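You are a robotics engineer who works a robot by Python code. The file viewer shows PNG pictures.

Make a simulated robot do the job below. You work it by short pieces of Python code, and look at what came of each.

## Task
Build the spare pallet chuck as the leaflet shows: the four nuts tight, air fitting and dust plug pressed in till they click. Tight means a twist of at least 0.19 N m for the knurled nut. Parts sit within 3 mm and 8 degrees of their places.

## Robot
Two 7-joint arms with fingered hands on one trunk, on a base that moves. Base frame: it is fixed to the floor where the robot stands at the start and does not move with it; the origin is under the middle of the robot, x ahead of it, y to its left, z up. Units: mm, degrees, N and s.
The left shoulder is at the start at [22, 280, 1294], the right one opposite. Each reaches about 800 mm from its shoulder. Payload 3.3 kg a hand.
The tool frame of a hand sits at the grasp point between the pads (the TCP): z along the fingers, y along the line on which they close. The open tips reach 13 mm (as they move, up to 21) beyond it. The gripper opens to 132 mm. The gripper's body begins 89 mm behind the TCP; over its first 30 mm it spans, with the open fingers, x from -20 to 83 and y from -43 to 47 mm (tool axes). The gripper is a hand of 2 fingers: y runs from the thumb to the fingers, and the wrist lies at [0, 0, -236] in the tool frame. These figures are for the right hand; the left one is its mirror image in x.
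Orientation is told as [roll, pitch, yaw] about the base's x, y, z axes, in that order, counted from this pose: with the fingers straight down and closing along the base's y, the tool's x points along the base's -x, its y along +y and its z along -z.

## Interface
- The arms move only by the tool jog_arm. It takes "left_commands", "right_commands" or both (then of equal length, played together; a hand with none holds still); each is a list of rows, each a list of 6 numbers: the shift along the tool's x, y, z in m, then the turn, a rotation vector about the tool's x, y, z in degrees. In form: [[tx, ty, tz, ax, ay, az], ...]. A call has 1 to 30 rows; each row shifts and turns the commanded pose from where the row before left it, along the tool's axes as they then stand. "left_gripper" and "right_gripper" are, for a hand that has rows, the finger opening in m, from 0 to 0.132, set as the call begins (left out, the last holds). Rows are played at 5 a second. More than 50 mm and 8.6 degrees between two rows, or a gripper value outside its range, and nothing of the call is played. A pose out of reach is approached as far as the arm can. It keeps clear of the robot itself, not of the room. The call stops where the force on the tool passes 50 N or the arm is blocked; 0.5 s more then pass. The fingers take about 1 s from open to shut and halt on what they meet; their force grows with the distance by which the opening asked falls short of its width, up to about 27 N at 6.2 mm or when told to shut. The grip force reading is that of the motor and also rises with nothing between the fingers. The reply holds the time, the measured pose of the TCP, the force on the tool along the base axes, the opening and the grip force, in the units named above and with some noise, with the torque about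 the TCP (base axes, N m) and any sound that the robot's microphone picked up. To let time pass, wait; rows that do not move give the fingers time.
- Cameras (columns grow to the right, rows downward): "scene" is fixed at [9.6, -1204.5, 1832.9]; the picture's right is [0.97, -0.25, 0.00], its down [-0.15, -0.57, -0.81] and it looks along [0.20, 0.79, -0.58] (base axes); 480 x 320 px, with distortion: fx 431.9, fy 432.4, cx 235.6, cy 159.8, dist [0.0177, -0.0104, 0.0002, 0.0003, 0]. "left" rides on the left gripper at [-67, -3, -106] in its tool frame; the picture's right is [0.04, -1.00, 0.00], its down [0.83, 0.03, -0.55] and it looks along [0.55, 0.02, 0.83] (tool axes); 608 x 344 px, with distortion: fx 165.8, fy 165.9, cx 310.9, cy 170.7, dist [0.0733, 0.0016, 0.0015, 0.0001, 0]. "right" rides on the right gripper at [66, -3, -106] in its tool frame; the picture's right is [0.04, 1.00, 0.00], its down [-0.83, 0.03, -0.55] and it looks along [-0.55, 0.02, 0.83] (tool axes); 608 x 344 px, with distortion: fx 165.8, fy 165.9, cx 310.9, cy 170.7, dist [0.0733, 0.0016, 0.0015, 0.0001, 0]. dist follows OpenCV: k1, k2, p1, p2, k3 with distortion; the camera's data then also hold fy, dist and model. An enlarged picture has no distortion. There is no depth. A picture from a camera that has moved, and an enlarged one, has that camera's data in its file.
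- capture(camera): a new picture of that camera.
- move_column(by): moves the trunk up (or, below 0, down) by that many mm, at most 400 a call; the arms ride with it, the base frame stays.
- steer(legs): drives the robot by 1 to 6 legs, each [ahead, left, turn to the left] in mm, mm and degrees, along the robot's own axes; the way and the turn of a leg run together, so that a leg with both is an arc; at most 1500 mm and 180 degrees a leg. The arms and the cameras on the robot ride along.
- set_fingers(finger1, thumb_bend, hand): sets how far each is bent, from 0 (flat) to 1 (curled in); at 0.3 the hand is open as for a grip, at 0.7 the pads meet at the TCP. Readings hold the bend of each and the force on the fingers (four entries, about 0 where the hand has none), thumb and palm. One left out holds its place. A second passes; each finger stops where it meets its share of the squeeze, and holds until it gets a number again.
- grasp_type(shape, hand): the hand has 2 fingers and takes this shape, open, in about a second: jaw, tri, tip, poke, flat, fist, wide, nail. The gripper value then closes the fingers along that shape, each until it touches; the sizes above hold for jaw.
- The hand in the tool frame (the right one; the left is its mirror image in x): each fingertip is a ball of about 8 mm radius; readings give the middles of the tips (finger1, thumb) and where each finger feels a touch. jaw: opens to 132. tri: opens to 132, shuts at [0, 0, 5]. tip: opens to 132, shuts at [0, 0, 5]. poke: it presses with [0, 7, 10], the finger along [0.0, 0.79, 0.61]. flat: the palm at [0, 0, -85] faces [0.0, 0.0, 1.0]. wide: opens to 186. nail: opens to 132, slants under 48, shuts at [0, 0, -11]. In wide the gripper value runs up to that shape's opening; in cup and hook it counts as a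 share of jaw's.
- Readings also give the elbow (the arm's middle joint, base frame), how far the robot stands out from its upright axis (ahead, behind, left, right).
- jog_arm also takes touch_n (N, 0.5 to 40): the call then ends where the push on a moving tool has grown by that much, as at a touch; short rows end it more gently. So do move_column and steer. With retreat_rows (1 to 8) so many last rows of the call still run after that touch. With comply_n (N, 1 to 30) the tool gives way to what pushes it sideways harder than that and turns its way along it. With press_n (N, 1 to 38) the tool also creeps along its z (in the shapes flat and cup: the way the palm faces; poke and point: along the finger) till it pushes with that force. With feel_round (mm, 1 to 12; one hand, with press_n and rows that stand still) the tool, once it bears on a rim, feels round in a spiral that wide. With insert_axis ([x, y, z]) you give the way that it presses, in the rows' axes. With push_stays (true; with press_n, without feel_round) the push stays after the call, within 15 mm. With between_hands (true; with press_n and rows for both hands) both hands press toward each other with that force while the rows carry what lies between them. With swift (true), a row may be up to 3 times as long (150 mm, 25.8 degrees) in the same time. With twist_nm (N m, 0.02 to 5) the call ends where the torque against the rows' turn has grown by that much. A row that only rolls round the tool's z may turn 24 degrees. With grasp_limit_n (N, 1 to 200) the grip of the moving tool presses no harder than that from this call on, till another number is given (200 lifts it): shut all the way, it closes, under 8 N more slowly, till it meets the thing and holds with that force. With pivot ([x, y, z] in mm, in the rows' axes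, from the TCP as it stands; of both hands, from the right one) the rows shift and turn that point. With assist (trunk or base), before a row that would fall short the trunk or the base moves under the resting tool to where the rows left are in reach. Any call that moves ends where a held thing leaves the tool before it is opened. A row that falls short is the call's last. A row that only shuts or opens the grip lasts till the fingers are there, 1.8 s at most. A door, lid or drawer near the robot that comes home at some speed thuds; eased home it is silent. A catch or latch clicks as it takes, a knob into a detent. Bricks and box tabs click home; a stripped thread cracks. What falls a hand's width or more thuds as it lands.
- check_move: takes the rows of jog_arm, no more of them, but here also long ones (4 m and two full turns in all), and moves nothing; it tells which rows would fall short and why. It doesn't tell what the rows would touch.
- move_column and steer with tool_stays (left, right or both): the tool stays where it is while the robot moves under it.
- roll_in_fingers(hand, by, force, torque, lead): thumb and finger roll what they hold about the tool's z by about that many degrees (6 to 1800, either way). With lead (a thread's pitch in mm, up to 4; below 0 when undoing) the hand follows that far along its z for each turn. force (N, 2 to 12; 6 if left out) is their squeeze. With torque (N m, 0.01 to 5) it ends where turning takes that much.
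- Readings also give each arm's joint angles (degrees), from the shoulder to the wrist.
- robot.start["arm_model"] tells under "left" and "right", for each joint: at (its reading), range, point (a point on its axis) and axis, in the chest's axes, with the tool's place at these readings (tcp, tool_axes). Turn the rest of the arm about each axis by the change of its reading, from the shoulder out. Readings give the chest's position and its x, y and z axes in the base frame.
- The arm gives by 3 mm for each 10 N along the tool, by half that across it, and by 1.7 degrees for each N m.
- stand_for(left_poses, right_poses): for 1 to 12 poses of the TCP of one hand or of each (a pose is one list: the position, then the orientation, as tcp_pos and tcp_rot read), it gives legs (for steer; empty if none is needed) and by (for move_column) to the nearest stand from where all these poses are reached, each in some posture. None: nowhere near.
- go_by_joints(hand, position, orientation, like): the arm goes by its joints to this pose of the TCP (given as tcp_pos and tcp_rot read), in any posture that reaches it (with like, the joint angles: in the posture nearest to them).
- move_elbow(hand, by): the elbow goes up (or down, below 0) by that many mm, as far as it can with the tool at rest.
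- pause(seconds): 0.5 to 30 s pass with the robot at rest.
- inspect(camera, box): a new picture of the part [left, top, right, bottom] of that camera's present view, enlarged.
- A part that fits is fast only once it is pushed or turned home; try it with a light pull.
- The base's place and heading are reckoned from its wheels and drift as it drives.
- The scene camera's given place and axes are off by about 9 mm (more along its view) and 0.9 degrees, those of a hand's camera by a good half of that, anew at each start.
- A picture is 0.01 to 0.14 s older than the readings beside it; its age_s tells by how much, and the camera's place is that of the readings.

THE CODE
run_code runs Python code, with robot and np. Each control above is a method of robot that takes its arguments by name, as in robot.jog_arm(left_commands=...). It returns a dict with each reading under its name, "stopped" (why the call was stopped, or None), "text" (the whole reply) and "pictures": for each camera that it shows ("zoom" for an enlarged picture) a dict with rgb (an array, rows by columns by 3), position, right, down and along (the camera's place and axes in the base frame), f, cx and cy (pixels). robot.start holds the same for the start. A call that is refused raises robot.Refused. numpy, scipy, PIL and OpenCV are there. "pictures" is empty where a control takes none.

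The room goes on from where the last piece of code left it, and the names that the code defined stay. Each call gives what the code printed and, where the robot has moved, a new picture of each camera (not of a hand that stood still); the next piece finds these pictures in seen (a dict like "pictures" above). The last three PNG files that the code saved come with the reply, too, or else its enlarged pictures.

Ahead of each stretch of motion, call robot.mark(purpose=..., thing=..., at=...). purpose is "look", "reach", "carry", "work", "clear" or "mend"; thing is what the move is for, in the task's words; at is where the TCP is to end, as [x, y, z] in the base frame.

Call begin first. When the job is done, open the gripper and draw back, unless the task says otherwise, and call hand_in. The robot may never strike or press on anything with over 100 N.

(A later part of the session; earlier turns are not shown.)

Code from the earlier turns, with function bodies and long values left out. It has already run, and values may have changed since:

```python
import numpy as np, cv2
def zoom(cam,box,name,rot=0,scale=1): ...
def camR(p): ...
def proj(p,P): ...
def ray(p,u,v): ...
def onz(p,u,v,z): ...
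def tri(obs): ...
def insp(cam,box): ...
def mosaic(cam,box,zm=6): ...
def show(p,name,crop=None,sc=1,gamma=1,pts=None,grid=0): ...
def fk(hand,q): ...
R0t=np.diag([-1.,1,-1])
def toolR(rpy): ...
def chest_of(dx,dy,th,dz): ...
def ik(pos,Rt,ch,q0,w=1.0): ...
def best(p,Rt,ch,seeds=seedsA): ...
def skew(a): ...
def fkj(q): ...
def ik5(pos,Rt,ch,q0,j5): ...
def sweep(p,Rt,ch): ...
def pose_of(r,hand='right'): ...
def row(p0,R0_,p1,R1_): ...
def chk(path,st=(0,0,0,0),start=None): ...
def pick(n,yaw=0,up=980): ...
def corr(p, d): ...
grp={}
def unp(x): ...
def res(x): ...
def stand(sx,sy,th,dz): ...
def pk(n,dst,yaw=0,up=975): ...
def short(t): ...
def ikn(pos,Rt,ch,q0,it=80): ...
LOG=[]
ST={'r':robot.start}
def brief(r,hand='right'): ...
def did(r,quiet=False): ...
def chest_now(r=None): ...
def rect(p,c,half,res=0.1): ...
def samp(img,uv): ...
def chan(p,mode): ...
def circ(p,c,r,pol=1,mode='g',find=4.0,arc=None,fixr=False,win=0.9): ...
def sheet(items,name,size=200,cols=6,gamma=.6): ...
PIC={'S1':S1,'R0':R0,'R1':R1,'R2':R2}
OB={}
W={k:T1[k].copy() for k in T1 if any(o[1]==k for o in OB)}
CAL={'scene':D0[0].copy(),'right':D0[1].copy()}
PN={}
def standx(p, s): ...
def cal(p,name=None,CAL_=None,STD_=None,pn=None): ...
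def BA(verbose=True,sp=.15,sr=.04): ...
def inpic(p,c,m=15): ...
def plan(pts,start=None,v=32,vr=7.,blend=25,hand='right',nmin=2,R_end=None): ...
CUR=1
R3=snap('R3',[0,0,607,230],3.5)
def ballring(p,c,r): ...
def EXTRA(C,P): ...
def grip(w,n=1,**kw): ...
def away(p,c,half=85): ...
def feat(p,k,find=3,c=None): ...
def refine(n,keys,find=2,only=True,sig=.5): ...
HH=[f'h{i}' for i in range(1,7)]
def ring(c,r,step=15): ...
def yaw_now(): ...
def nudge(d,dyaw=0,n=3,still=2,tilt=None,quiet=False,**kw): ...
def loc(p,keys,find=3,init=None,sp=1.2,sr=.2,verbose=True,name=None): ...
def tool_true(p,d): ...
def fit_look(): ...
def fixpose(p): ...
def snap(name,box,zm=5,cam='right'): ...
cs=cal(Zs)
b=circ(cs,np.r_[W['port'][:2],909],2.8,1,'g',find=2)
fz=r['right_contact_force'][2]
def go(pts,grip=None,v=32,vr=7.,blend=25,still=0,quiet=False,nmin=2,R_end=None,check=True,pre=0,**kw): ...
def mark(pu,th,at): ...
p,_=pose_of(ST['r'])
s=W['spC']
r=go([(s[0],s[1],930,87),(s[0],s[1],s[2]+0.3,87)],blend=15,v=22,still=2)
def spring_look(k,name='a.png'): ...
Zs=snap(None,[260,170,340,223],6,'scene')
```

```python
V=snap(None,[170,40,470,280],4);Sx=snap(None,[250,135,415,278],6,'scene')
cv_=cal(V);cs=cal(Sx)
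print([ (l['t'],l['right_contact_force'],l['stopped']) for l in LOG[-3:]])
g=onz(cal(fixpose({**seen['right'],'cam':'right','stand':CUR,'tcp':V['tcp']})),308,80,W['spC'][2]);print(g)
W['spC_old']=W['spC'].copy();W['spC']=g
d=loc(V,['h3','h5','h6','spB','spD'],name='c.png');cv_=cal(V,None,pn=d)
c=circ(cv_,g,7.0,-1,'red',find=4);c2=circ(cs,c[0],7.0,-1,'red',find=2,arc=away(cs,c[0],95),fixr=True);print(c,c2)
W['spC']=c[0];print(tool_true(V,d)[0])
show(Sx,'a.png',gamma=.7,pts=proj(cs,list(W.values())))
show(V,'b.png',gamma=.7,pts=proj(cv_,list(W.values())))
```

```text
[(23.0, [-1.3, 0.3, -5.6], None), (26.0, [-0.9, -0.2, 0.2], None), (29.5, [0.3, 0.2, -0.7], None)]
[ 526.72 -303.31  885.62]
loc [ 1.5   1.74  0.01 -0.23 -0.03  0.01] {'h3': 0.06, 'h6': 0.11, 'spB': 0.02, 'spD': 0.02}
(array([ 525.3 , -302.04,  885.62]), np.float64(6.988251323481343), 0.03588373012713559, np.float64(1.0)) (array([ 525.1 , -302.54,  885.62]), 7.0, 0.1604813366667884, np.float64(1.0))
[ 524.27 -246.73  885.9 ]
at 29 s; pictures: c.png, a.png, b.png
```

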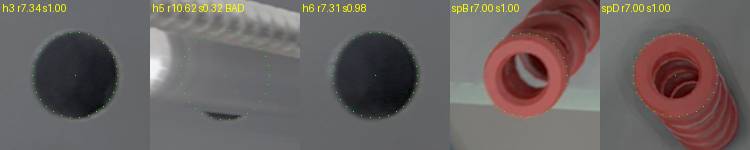

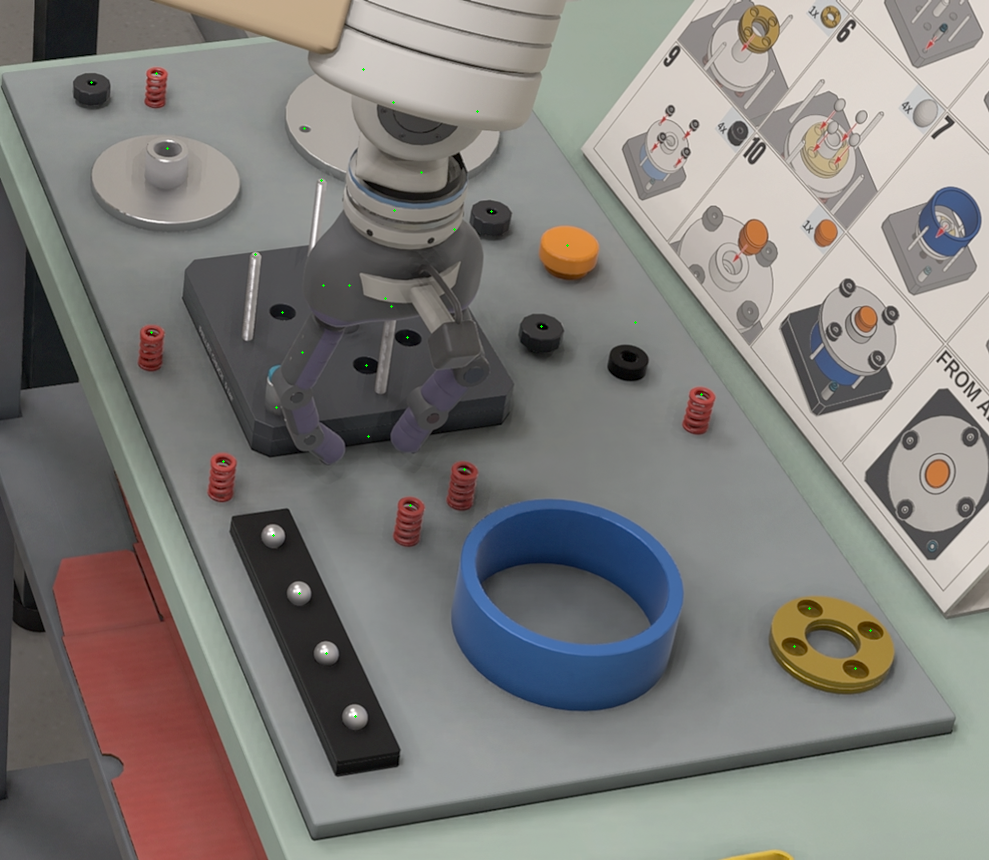

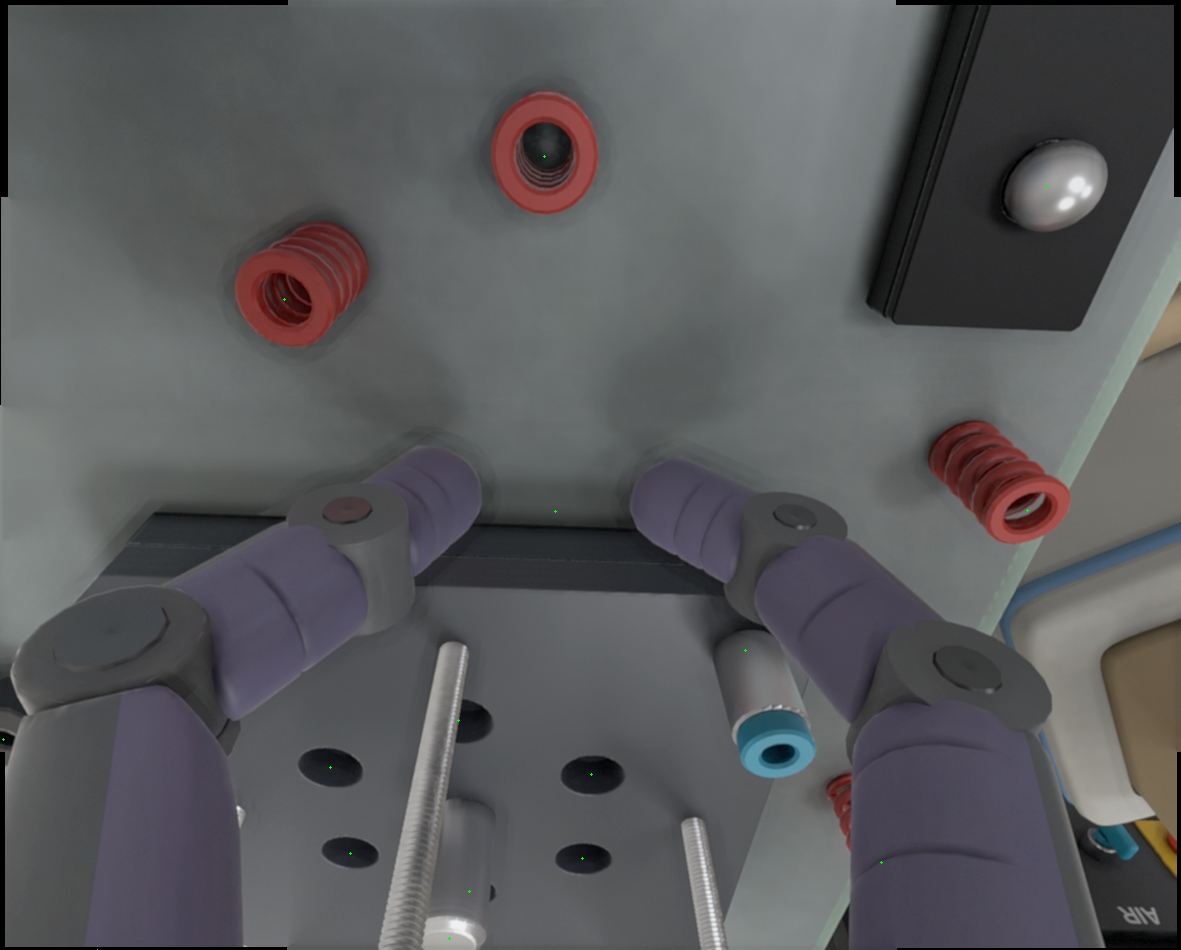

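```python
for k in list(OB):
    if k[1]=='spC': OB[k[0],'spC_old']=OB.pop(k)
grp['spC_old']='sp';PIC['R5']=V;PN['R5']=d
its=refine('R5',['h1','h3','h4','h6','spB','spD','spC'],only=False,find=1);print([i[3] for i in its])
BA(sp=.6,sr=.12)
p,Rm=R3['tcp'];print('cam in tool',Rm.T@(cal(R3)['position']-p),EXTRA(CAL,None),W['spC'])
t,R=tool_true(V,PN['R5']);off=t-V['tcp'][0];print('true-read',off)
s=W['spC']-off;mark('reach','spring',s)
p,_=pose_of(ST['r'])
r=go([(s[0],(p[1]+s[1])/2,s[2]+6,87),(s[0],s[1],s[2]+0.3,87)],blend=25,v=16,still=2)
c,Z=spring_look('spC')
```

```text
['R5 h1 r7.44 e0.10 s0.93 ', 'R5 h3 r7.34 e0.11 s1.00 ', 'R5 h4 r7.30 e0.12 s0.93 ', 'R5 h6 r7.31 e0.13 s0.98 ', 'R5 spB r7.00 e0.08 s1.00 ', 'R5 spD r7.00 e0.03 s1.00 ', 'R5 spC r7.00 e0.02 s1.00 ']
rms 0.4906179141698554 scene [ 8.85 -1.83 10.27  0.05 -0.19  0.14] 
right [ 0.17 -1.76  6.8  -0.18  0.51  0.29] +- [0.5  0.45 1.22 0.09 0.13 0.17] 
stands {1: array([0., 0., 0.]), 0: array([2.23, 5.66, 0.63])} 
z {'ball': np.float64(874.4), 'cg': np.float64(870.0), 'cv': np.float64(868.9), 'cvh': np.float64(883.5), 'fit': np.float64(895.6), 'nut': np.float64(874.6), 'pis': np.float64(891.0), 'plate': np.float64(882.5), 'plug': np.float64(878.5), 'post': np.float64(911.7), 'sp': np.float64(884.1), 'stud': np.float64(942.4)} +- 1.3427974508684455
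S1 38 med 0.23 worst plug 2.6 
R0 34 med 0.25 worst sR 0.9 [ 0.04  0.01  0.02  0.03 -0.03  0.  ]
R1 29 med 0.22 worst plug 1.1 [ 0.04  0.47 -0.35 -0.01  0.07  0.07]
R2 25 med 0.23 worst h1 1.9 [ 0.05 -0.58  0.82  0.02  0.06 -0.01]
R3 11 med 0.1 worst n1 0.3 [-0.08  0.27 -0.66  0.06  0.01 -0.01]
R4 12 med 0.27 worst sR 1.1 [-0.6  -1.04  0.59 -0.02 -0.03 -0.04]
R5 7 med 0.26 worst h1 0.6 [ 0.55  0.5   0.03 -0.1  -0.04  0.02]
cam in tool [ 63.72  -1.72 -98.66] [ 0.67 -0.34 -0.74  0.09 -0.36  0.76 -0.54 -0.13] [ 526.16 -302.14  884.08]
true-read [-0.62  0.27  0.15]
t 31.2 stop: None | pos [526.3, -302.3, 885.4] rot [-0.1, 0.0, 87.0] F [0.4, 0.0, -0.2] T [0.0, 0.05, 0.01] w 27.1 gf 0.0 tips [[-0.4, 20.8, 4.6], [-0.2, -22.8, 5.5]] q [95.2, 89.7, -119.7, 111.3, -66.4, -9.1, -35.6]
   >> right joints allow a turn about the tool's z of: [200.0, -130.0]
spring top [ 525.98 -300.91  884.08] 0.03 1.0 inner [ 525.98 -300.43  884.08] 4.5 in tool [-1.38  0.39  1.32]
at 31 s; pictures: scene, right, a.png
```

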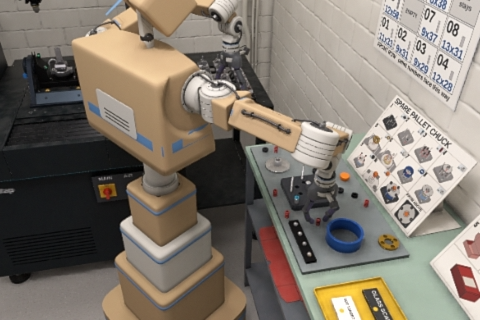

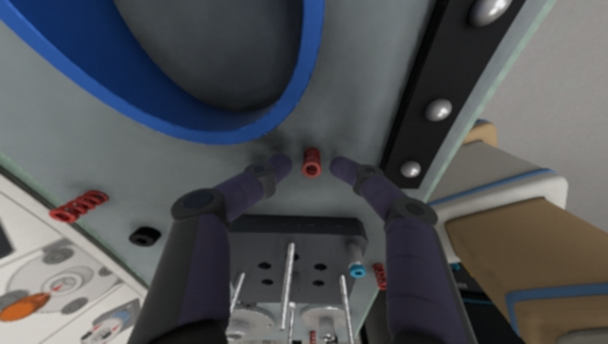

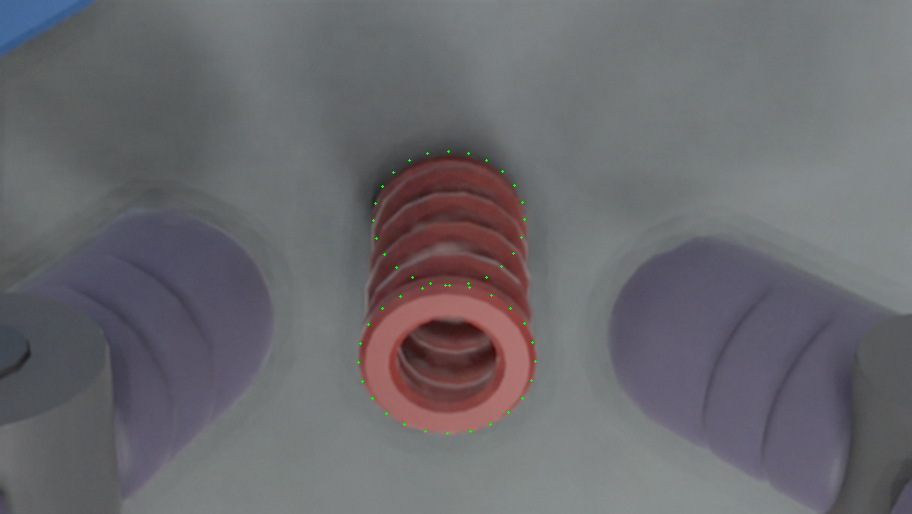

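```python
r=nudge([0,1.0,-1.3],n=2,still=0,quiet=True)
r=grip(0,1,grasp_limit_n=9);print(r.get('right_touch'),r['right_finger forces'])
def held_spring(Z,ztop,name=None):
    """spring's top and bottom centres in the tool frame (picture taken with tool upright)"""
    t,R=Z['tcp'];q=dict(Z);q['tcp']=(np.zeros(3),R0t);fixpose(q);cz=corr(q,CAL['right'])   # tool-aligned frame: x->-x, z->-z
    c=circ(cz,[0,0,-ztop],7.0,-1,'red',find=3,arc=[-60,60],fixr=True)
    ci=circ(cz,c[0],4.45,1,'r',find=0,arc=None)
    b=circ(cz,c[0]-[0,0,23.3],7.0,-1,'red',find=2.5,arc=[115,245],fixr=True)
    if name: show(Z,name,crop=[200,60,400,340],sc=2.5,gamma=.6,pts=proj(cz,np.vstack([ring(c[0],7),ring(b[0],7)])))
    print('held top',R0t@c[0],round(c[3],2),'inner',R0t@ci[0],round(ci[1],2),'bottom',R0t@b[0],round(b[3],2))
    return R0t@c[0],R0t@b[0]
ZT=ST['r']['right_tcp_pos'][2]-W['spC'][2];print('ztop',ZT)
Z=snap(None,[262,130,363,187],6);held_spring(Z,ZT,'a.png')
```

```text
t 33.3 stop: None | pos [527.6, -300.9, 884.7] rot [-0.1, 0.0, 87.0] F [0.1, -0.7, -1.0] T [0.0, 0.02, 0.01] w 11.4 gf 3.7 tips [[0.1, 12.2, 4.0], [-0.5, -11.6, 2.8]] q [95.0, 89.4, -119.8, 111.4, -66.2, -9.2, -35.3]
   >> right joints allow a turn about the tool's z of: [200.0, -130.0]
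[[-1.6, 6.9, 4.5], [1.3, -5.3, 4.4]] [7.6, 0.0, 0.0, 0.1, 7.7, 0.0]
ztop 0.6177333527754172
held top [-1.11  0.21  0.62] 1.0 inner [-1.42  0.26  0.62] 4.56 bottom [-0.98  0.07 23.92] 1.0
at 33 s; pictures: scene, right, a.png
```

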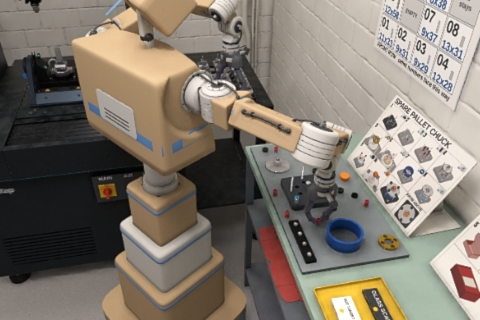

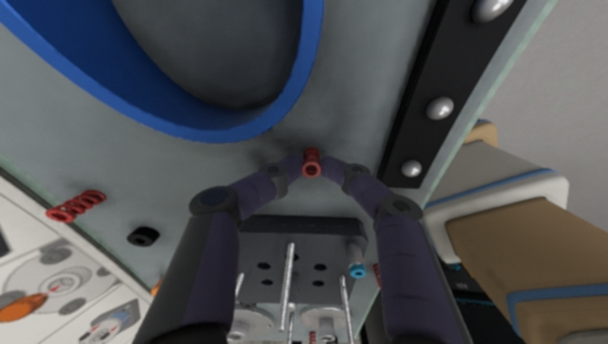

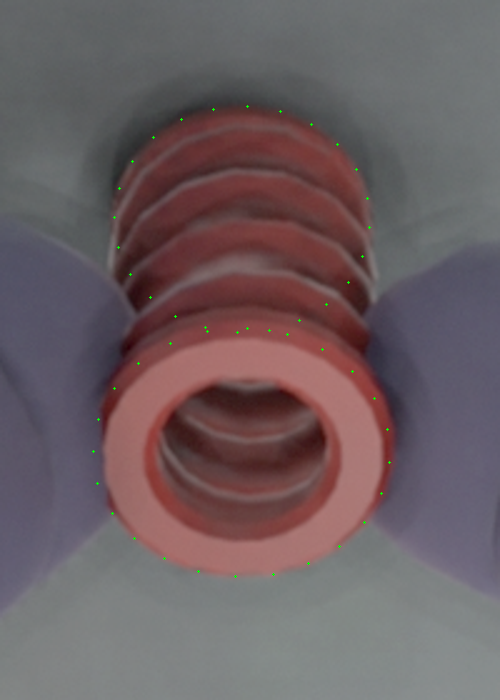

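```python
def toolpt(Rw,target,offs): return np.array(target)-Rw@np.array(offs)
p,R=pose_of(ST['r']);h=W['h2'];B=np.array([-1.0,0.1,24.6])
T=toolpt(R,h+[0,0,5],B);mark('carry','spring',T-[0,0,13])
r=go([(p[0],p[1],978,87),(T[0],T[1],978,87),(*T,87)],blend=[40,20],still=2)
def pocket_look(hk,ztop,keys,scene=True):
    V=snap(None,[190,80,440,270],4.5);Z=snap(None,[262,125,363,185],6)
    d=loc(V,keys,name='c.png');t,R=tool_true(V,d);cz=cal(Z,None,pn=d)
    a,b=held_spring(Z,ztop);Bw=t+R@b;Aw=t+R@a
    print('true-read',t-V['tcp'][0],'top',Aw-W[hk],'bottom - pocket',Bw-W[hk])
    pts=np.vstack([ring(Aw,7),ring(Bw,7),ring(W[hk],7.5,10)])
    show(Z,'a.png',crop=[200,40,400,340],sc=2.5,gamma=.55,pts=proj(cz,pts))
    if scene:
        Zs=snap(None,[270,165,350,218],6,'scene');cs=cal(Zs);u,v=proj(cs,W[hk])[0]
        show(Zs,'b.png',crop=[u-50,v-70,u+50,v+25],sc=7,gamma=.55,pts=proj(cs,pts))
    return Bw-W[hk],Aw-W[hk],V,d
e,ea,V,d=pocket_look('h2',ZT,['h1','h3','h4','h5','h6','spB','spD'])
```

```text
t 38.1 stop: stopped in row 10 (right hand): the force on the tool passed its limit at 74 N (the readings are from after the stop); the commanded pose is now the measured one | pos [557.8, -217.1, 954.0] rot [-1.2, 3.2, 85.3] F [2.5, -0.4, 4.1] T [0.07, 0.02, 0.03] w 11.0 gf 7.5 tips [[-0.2, 7.9, 3.0], [0.0, -15.9, 4.3]] q [-44.5, 123.5, 15.2, 117.1, -52.4, 4.3, -6.9]
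   >> right joints allow a turn about the tool's z of: [180.0, -170.0] | stops so far: 1, the hardest at 74 N | stopped in row 10 (right hand): the force on the tool passed its limit at 74 N (the readings are from after the stop); the commanded pose is now the measured one
loc [ 0.32 -1.01  0.32 -0.06 -0.03  0.11] {'h4': 0.01, 'h5': 0.09, 'h6': 0.07}
held top [-0.38 -4.08  0.62] 0.95 inner [ 0.08 -4.48  0.62] 4.09 bottom [-1.24 -1.7  23.92] 0.98
true-read [-0.41 -0.8  -0.86] top [ 13.49 -28.01  70.07] bottom - pocket [ 11.58 -28.32  46.71]
at 38 s; hardest force stop 74 N; pictures: scene, right, c.png, a.png, b.png
```

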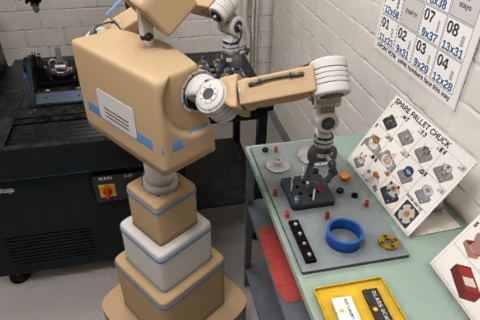

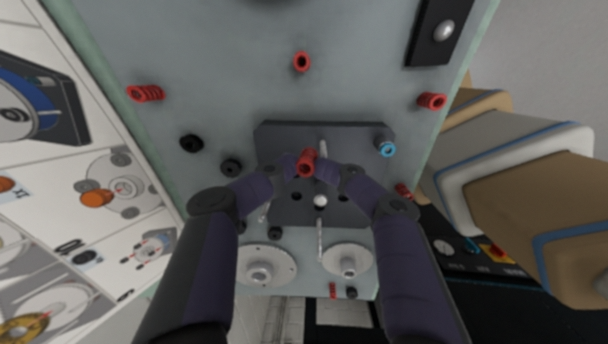

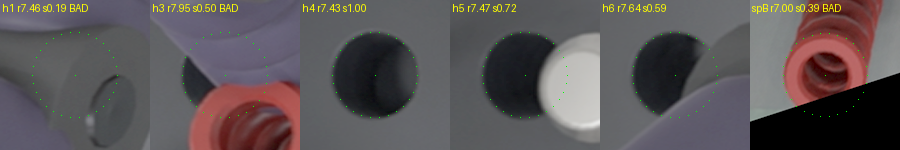

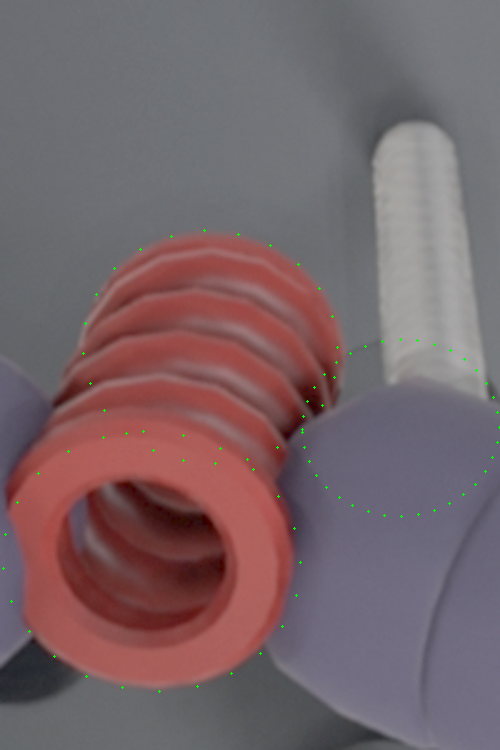

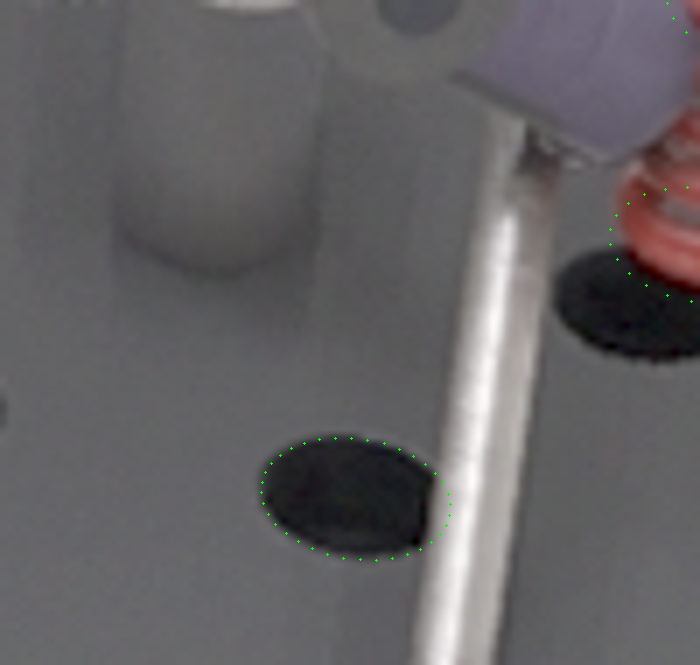

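```python
p,R=pose_of(ST['r']);mark('mend','spring',[p[0],p[1],982])
r=nudge([0.5,0,10],n=3,still=0,quiet=False)
h=W['h2']
r=go([(p[0],p[1],982,86),(h[0],h[1]-1,982,87)],v=14,vr=3,blend=12,still=2,touch_n=6)
V=snap(None,[190,60,440,270],4.5);Z=snap(None,[262,125,363,185],6)
held_spring(Z,ZT,'a.png');print(r['right_finger forces'],r.get('right_touch'))
Zs=snap(None,[265,140,365,215],5,'scene');show(Zs,'b.png',sc=2,gamma=.6,pts=proj(cal(Zs),[W[k] for k in HH+['sN','sR','sF','sL']]))
```

```text
t 39.2 stop: None | pos [558.6, -221.0, 964.0] rot [-1.6, 3.2, 85.4] F [-0.2, 0.3, -0.2] T [-0.01, 0.02, 0.03] w 9.0 gf 3.7 tips [[-0.2, 10.7, 4.5], [-0.2, -13.8, 5.3]] q [-41.6, 123.0, 14.4, 118.1, -53.9, 4.9, -7.0]
   >> right joints allow a turn about the tool's z of: [180.0, -170.0] | stops so far: 1, the hardest at 74 N
t 41.7 stop: None | pos [547.5, -189.0, 981.6] rot [-0.1, 0.1, 86.7] F [0.7, 0.9, 0.6] T [0.0, -0.01, -0.02] w 9.2 gf 4.4 tips [[-0.1, 10.5, 4.5], [-0.2, -13.8, 5.3]] q [-39.5, 124.2, 17.1, 120.5, -53.6, 8.6, -4.7]
   >> right joints allow a turn about the tool's z of: [180.0, -170.0] | stops so far: 1, the hardest at 74 N
held top [ 0.1  -1.47  0.62] 0.82 inner [ 0.19 -1.7   0.62] 4.59 bottom [-0.68 -1.43 23.92] 1.0
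[4.0, 0.0, 0.0, 0.1, 4.1, 0.0] [[0.4, 5.6, 4.5], [-0.2, -6.8, 5.1]]
at 42 s; pictures: scene, right, a.png, b.png
```

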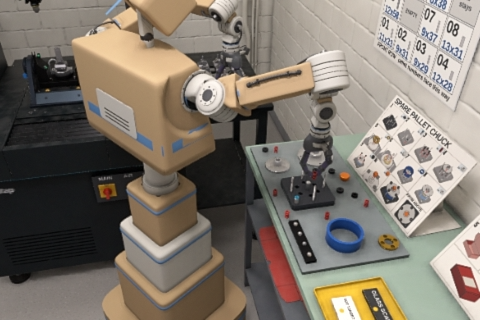

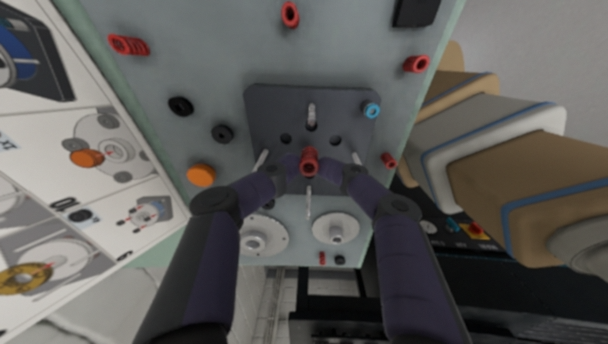

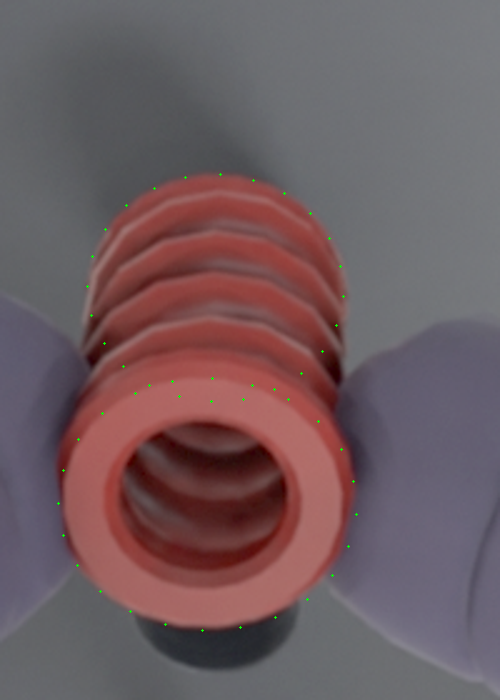

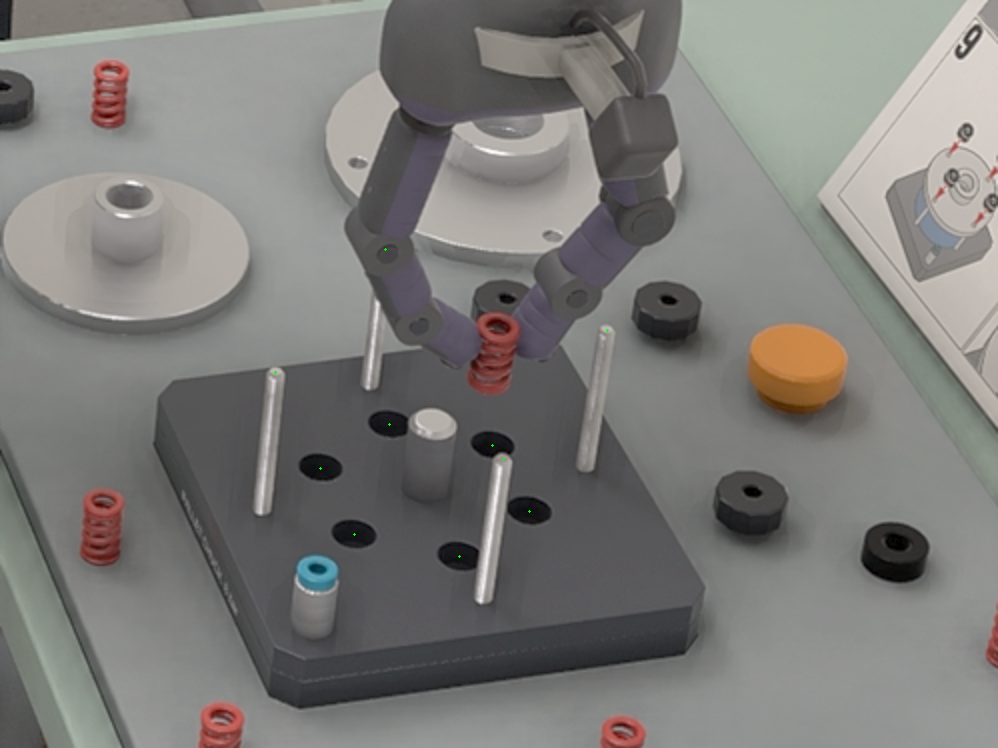

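```python
def top_tri(Z,d,guess):
    cz=cal(Z,None,pn=d);u,v=proj(cal(fixs),guess)[0] if False else (0,0)
    su,sv=proj(cal({**seen['scene'],'cam':'scene','stand':CUR}),guess)[0]
    Zs=snap(None,[su-40,sv-26,su+40,sv+27],6,'scene');cs=cal(Zs)
    a=circ(cz,guess,4.5,1,'r',find=3);b=circ(cs,a[0],4.3,1,'r',find=3)
    X,e=tri([(cz,*proj(cz,a[0])[0]),(cs,*proj(cs,b[0])[0])]);print('tri top',X,np.round(e,2),'r',round(a[1],2),round(b[1],2),round(b[3],2));return X,Zs
fixs=None
d=loc(V,['h1','h3','spB','spD','n1','n2','spA']);t,R=tool_true(V,d);print('true-read',t-V['tcp'][0])
X,Zs=top_tri(Z,d,t+R@[0,-1.5,1]);print('in tool',R.T@(X-t))
ZT=(R.T@(X-t))[2]+.5;a,b=held_spring(Z,ZT)
e=t+R@(b+[0,0,.5])-W['h2'];print(e)
mark('carry','spring',V['tcp'][0]-e-[0,0,8])
r=nudge(-e+[0,0,4],n=8,still=2,touch_n=3)
e,ea,V,d=pocket_look('h2',ZT,['h1','h3','h4','h5','h6','spB','spD'])
```

```text
loc [-0.26 -1.93 -0.44  0.01 -0.15 -0.  ] {'h1': 0.09, 'h3': 0.04, 'spB': 0.04, 'spA': 0.31}
true-read [-0.08 -1.83 -0.68]
tri top [ 549.12 -191.4   980.69] [0.04 0.04] r 4.61 4.08 0.97
in tool [ 0.48 -1.73  0.22]
held top [ 0.02 -1.48  0.72] 0.82 inner [ 0.12 -1.7   0.72] 4.6 bottom [-0.73 -1.43 24.02] 1.0
[ 0.87 -0.35 73.87]
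t 45.0 stop: None | pos [546.1, -189.8, 913.2] rot [-0.1, 0.1, 86.7] F [-0.3, -0.7, -0.3] T [0.0, 0.01, -0.02] w 9.2 gf 3.9 tips [[-0.1, 10.5, 4.5], [-0.2, -13.8, 5.3]] q [-55.7, 125.5, 18.4, 115.4, -43.9, 0.6, -6.1]
   >> right joints allow a turn about the tool's z of: [180.0, -170.0] | stops so far: 1, the hardest at 74 N
loc [-0.4  -1.08  0.19 -0.07  0.03  0.01] {'h6': 0.01}
held top [ 0.16 -1.73  0.72] 1.0 inner [ 0.55 -1.71  0.72] 4.01 bottom [-0.49 -1.23 24.02] 0.5
true-read [ 0.46 -0.93 -0.84] top [ 0.27 -1.12 29.12] bottom - pocket [-0.15 -0.51  5.82]
at 45 s; pictures: scene, right, c.png, a.png, b.png
```

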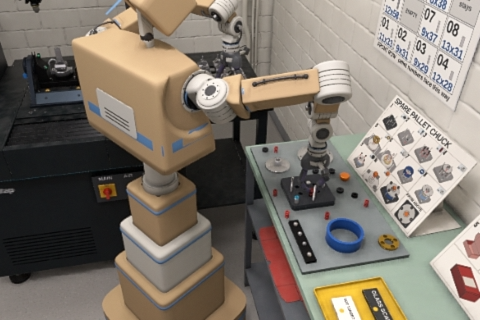

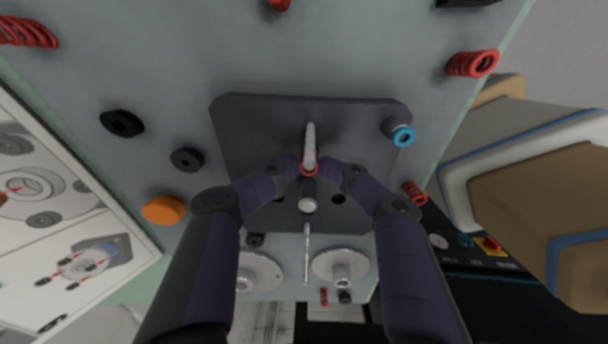

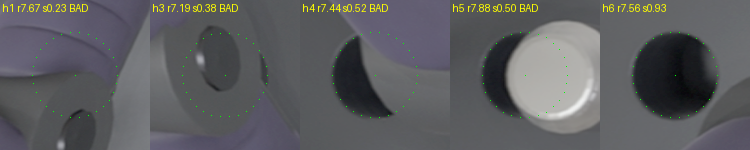

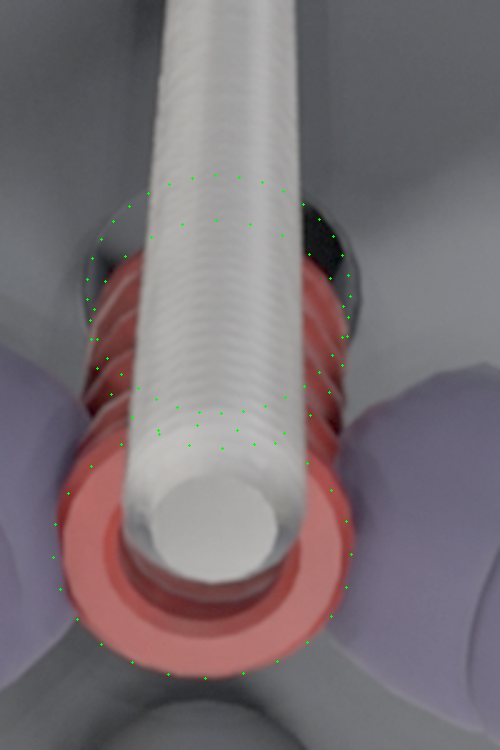

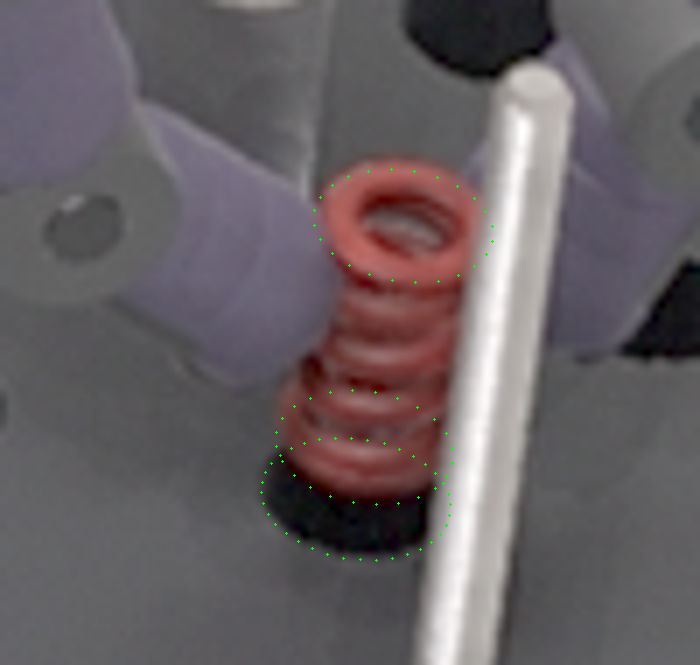

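```python
r=nudge([0,0.15,-13.5],n=7,still=2,touch_n=2.0);print(r.get('right_mean force'),r['right_finger forces'])
Zs=snap(None,[270,165,350,218],6,'scene');cs=cal(Zs);u,v=proj(cs,W['h2'])[0]
show(Zs,'b.png',crop=[u-50,v-70,u+50,v+25],sc=7,gamma=.55,pts=proj(cs,np.vstack([ring(W['h2'],7.5),ring(W['h2']+[0,0,16],7)])))
```

```text
t 47.0 stop: None | pos [546.5, -189.0, 899.5] rot [-0.2, 0.1, 86.7] F [-0.1, 0.3, 0.0] T [0.01, -0.02, 0.0] w 9.2 gf 3.7 tips [[-0.1, 10.5, 4.5], [-0.2, -13.8, 5.3]] q [-59.1, 126.1, 18.9, 114.0, -41.8, -0.6, -6.5]
   >> right joints allow a turn about the tool's z of: [180.0, -170.0] | stops so far: 1, the hardest at 74 N
[-0.39, -0.21, 0.18] [4.2, 0.1, 0.0, 0.0, 4.3, 0.0]
at 47 s; pictures: scene, right, b.png
```

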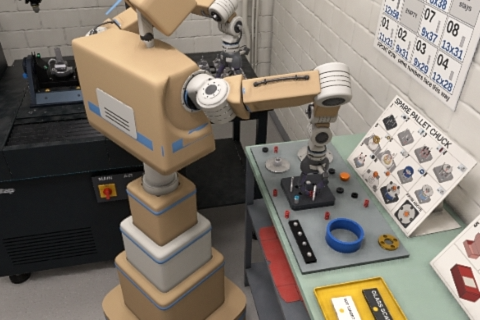

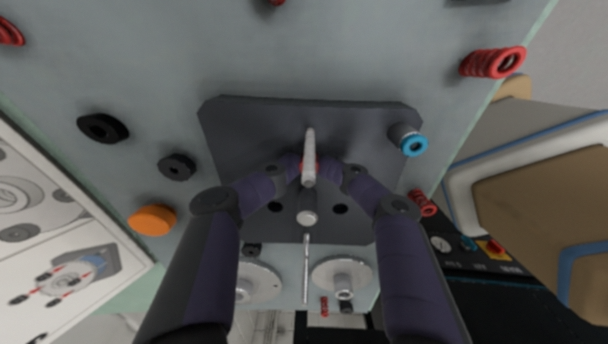

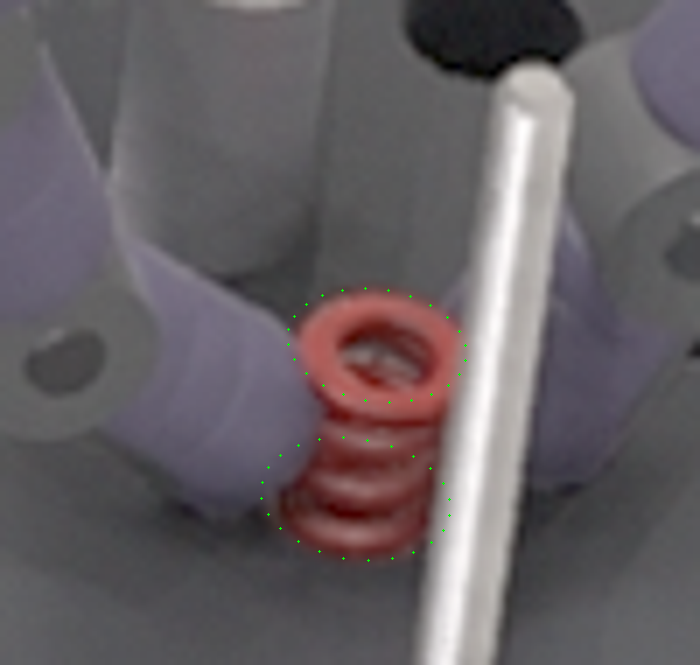

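```python
p,_=pose_of(ST['r']);mark('clear','spring',[p[0],p[1],1015])
r=go([(p[0],p[1],960,86.7),(p[0]+20,p[1]-15,1015,70)],grip=25,pre=1,v=24,blend=12,touch_n=None) if False else None
rows=[[0]*6]+plan([(p[0],p[1],965,86.7),(p[0]+15,p[1]-15,1015,70)],v=24,blend=12)
print(robot.check_move(right_commands=rows)['text'])
r=did(robot.jog_arm(right_commands=rows,right_gripper=0.025))
ch=chest_now();s=W['spE'];tgt=(s[0]-25,s[1],1005)
q,e,m,el=ikn(tgt,toolR([0,0,-18]),ch,[100,50,-125,70,-70,15,60]);print(q,e,m,el)
q0=np.array(r['right_joint angles'])
for s_ in np.linspace(0,1,9):
    p_,Rm,ps,_=fkj(q0+(q-q0)*s_);print(ch[0]+ch[1]@p_,(ch[1]@Rm)[:,2],ch[0]+ch[1]@ps[3])
Zs=snap(None,[270,165,350,218],6,'scene');cs=cal(Zs)
show(Zs,'b.png',sc=2,gamma=.55,pts=proj(cs,np.vstack([ring(W['h2']+[0,0,14],7)])))
```

```text
every row is in reach
right fingertips at the last pose, as now bent (base frame): [[551.0, -201.0, 1010.0], [575.0, -209.0, 1009.0]]
t 49.9 stop: None | pos [561.7, -203.7, 1014.9] rot [0.4, -0.1, 70.1] F [0.4, -0.1, 0.1] T [0.05, 0.04, -0.02] w 24.2 gf 0.1 tips [[0.7, 21.3, 6.0], [-0.3, -20.6, 5.0]] q [-32.1, 121.8, 16.9, 117.3, -60.3, 14.8, 6.5]
   >> right joints allow a turn about the tool's z of: [170.0, -180.0] | stops so far: 1, the hardest at 74 N
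[ 113.83   57.13 -131.24   63.04  -76.5    20.6    53.51] 2.7847474288855413e-13 7.503950197415747 [ 495.6  -317.49 1340.93]
[ 558.13 -204.77 1017.08] [-0.  0. -1.] [ 450.14 -357.51 1408.89]
[ 580.89 -271.23 1020.25] [ 0.03  0.05 -1.  ] [ 417.53 -405.55 1394.  ]
[ 578.82 -308.64  997.65] [ 0.02  0.14 -0.99] [ 396.69 -437.32 1358.95]
[ 569.17 -310.76  960.79] [-0.03  0.23 -0.97] [ 393.07 -448.84 1315.73]
[ 563.58 -286.51  926.4 ] [-0.1   0.31 -0.95] [ 406.83 -440.26 1277.97]
[ 569.09 -254.22  906.75] [-0.16  0.32 -0.93] [ 433.02 -415.67 1257.38]
[ 591.44 -232.33  908.46] [-0.18  0.27 -0.95] [ 463.05 -381.87 1261.09]
[ 634.12 -232.88  937.95] [-0.13  0.16 -0.98] [ 486.96 -346.74 1290.4 ]
[ 691.62 -260.77 1005.03] [-0.  0. -1.] [ 495.6  -317.49 1340.93]
at 50 s; pictures: scene, right, b.png
```

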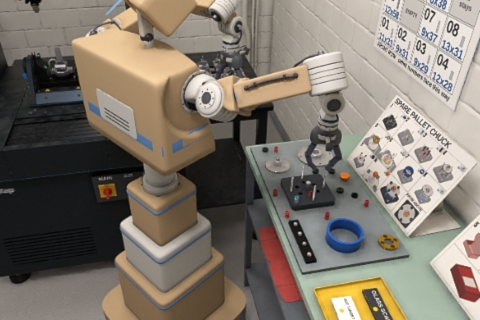

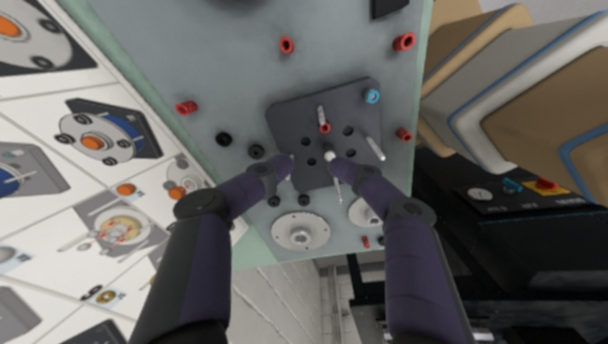

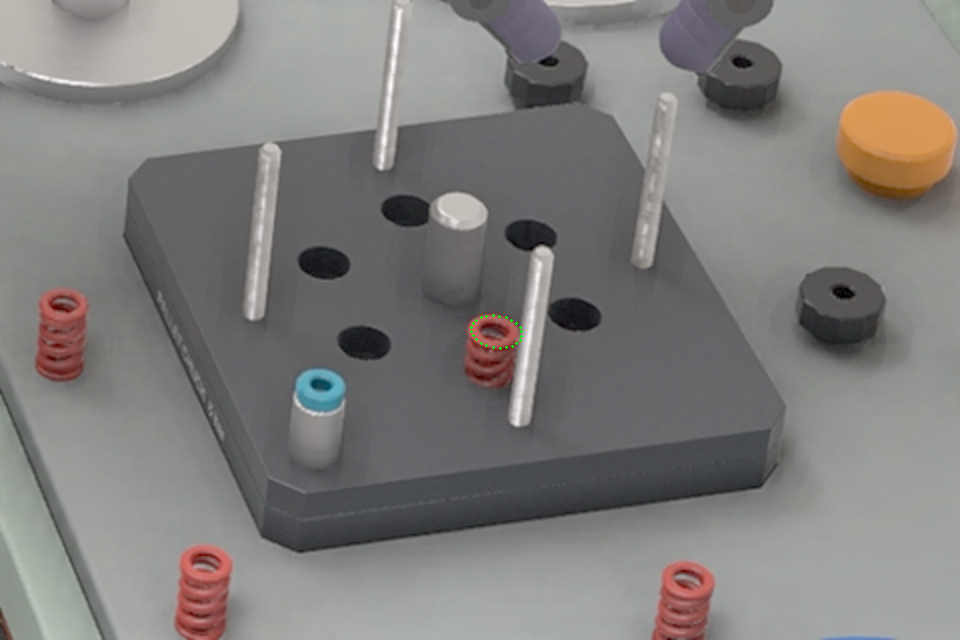

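```python
s=W['spE'];mark('reach','spring',s)
tgt=[float(s[0]-25),float(s[1]),1020.]
q,e,m,el=ikn(tgt,toolR([0,0,-18]),ch,[100,50,-125,70,-70,15,60])
r=did(robot.go_by_joints(hand='right',position=tgt,orientation=[0,0,-18],like=[float(a) for a in q]))
V=snap(None,[150,0,470,200],4);d=loc(V,['n1','n2','n3','h3','h4','cg1','cg4','spE'],name='c.png')
show(V,'a.png',gamma=.6,pts=proj(cal(V,None,pn=d),list(W.values())))
print(tool_true(V,d)[0]-V['tcp'][0])
```

```text
t 55.0 stop: None | pos [692.9, -261.0, 1020.7] rot [-0.1, 0.1, -17.7] F [-0.4, 0.0, 0.1] T [0.0, 0.01, -0.02] w 24.0 gf 0.0 tips [[0.7, 21.3, 6.0], [-0.3, -20.6, 5.0]] q [118.6, 57.3, -134.2, 65.4, -77.9, 21.6, 54.1]
   >> stops so far: 1, the hardest at 74 N
loc [-0.61 -1.23  0.15 -0.12  0.03 -0.  ] {'n1': 0.0, 'cg1': 0.0, 'cg4': 0.01, 'spE': 0.02}
[-1.29 -0.35 -0.94]
at 55 s; pictures: scene, right, c.png, a.png
```

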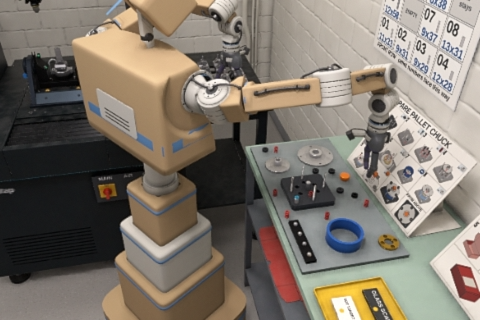

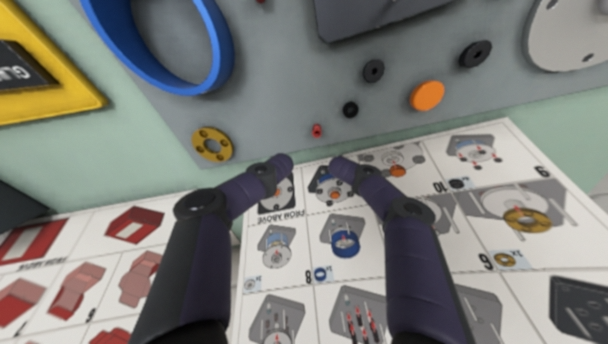

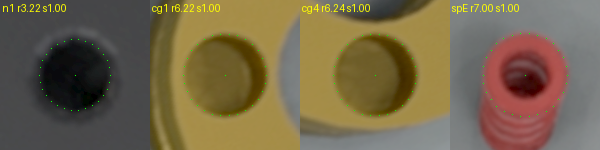

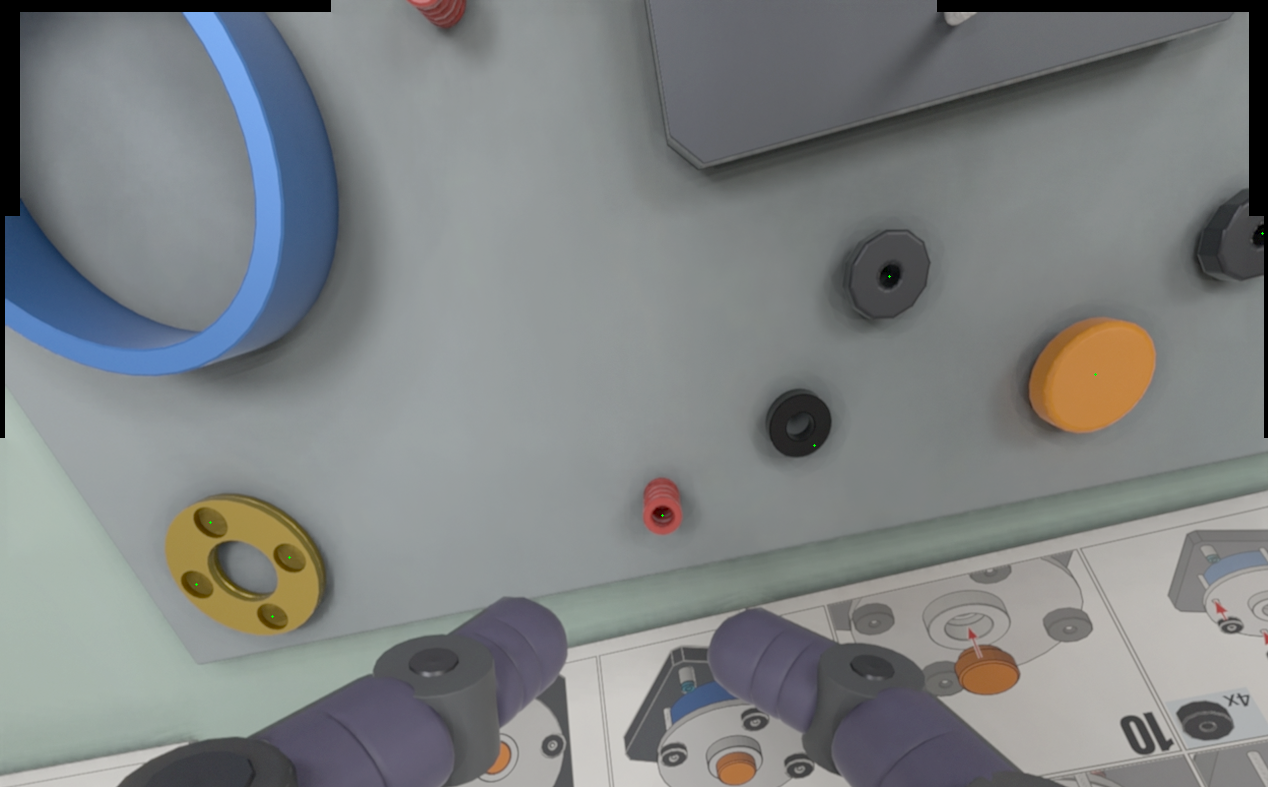

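```python
def see_spring(k,name='a.png'):
    Z=snap(None,[262,110,363,185],6);cz=cal(Z);t,R=Z['tcp']
    c,r_,e,sh=circ(cz,W[k]-OFF,7.0,-1,'red',find=4,arc=away(cz,W[k],80),fixr=True)
    red=chan(cz,'red');val=samp(red,proj(cz,ring(c,5.7))).mean()
    show(Z,name,gamma=.6,pts=proj(cz,np.vstack([ring(c,7),ring(c-[0,0,23.3],7)])))
    print('spring seen at',c,'vs map',c-(W[k]-OFF),'share',round(sh,2),'red',round(val))
    if sh<.7 or val<40: raise RuntimeError('spring not where expected')
    return c
def pick_spring(k,ztop=-0.3):
    c=see_spring(k);t,R=pose_of(ST['r'])
    nudge(c-R@np.array([-0.2,-0.3,ztop])-t,n=4,still=1)
    r=grip(0,1,grasp_limit_n=10);print(r['right_finger forces'],r.get('right_touch'))
    zt=r['right_tcp_pos'][2]-c[2];Z=snap(None,[262,130,363,187],6);a,b=held_spring(Z,zt,'b.png');return zt
OFF=np.array([-1.0,-0.3,-0.6]);s=W['spE']-OFF
r=go([(s[0],s[1],955,-18),(s[0],s[1],s[2]+22,-18)],grip=27,v=26,still=1)
ZT=pick_spring('spE')
```

```text
t 56.8 stop: None | pos [717.9, -261.1, 905.4] rot [-0.1, -0.1, -18.1] F [-0.3, 1.0, -0.8] T [0.0, 0.03, 0.01] w 25.9 gf 0.0 tips [[0.7, 21.3, 6.0], [-0.3, -21.6, 4.7]] q [91.7, 50.3, -126.4, 45.6, -63.4, 24.3, 50.9]
   >> right joints allow a turn about the tool's z of: [150.0, -230.0] | stops so far: 1, the hardest at 74 N
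spring seen at [ 717.55 -260.68  884.68] vs map [-0.1  -0.21  0.  ] share 1.0 red 162
t 58.8 stop: None | pos [715.8, -260.0, 885.6] rot [-0.1, -0.2, -18.1] F [-0.3, -1.1, 0.0] T [0.0, -0.01, 0.0] w 25.9 gf 0.0 tips [[0.7, 21.3, 6.0], [-0.3, -21.6, 4.7]] q [87.9, 49.3, -125.6, 43.7, -60.6, 24.5, 51.5]
   >> right joints allow a turn about the tool's z of: [150.0, -230.0] | stops so far: 1, the hardest at 74 N
t 59.9 stop: None | pos [715.6, -260.1, 885.5] rot [-0.1, -0.1, -18.1] F [-0.5, 0.2, -0.5] T [0.04, 0.0, 0.0] w 7.8 gf 9.8 tips [[-0.3, 10.8, 4.9], [-0.5, -13.3, 4.7]] q [87.9, 49.3, -125.6, 43.7, -60.6, 24.6, 51.5]
   >> right joints allow a turn about the tool's z of: [150.0, -230.0] | stops so far: 1, the hardest at 74 N
[7.2, 0.0, 0.0, 0.0, 7.1, 0.0] [[0.8, 5.4, 5.1], [-1.9, -6.9, 4.8]]
held top [-1.8  -0.82  0.82] 1.0 inner [-1.9  -0.88  0.82] 3.99 bottom [-1.85 -0.46 24.12] 1.0
at 60 s; pictures: scene, right, a.png, b.png
```

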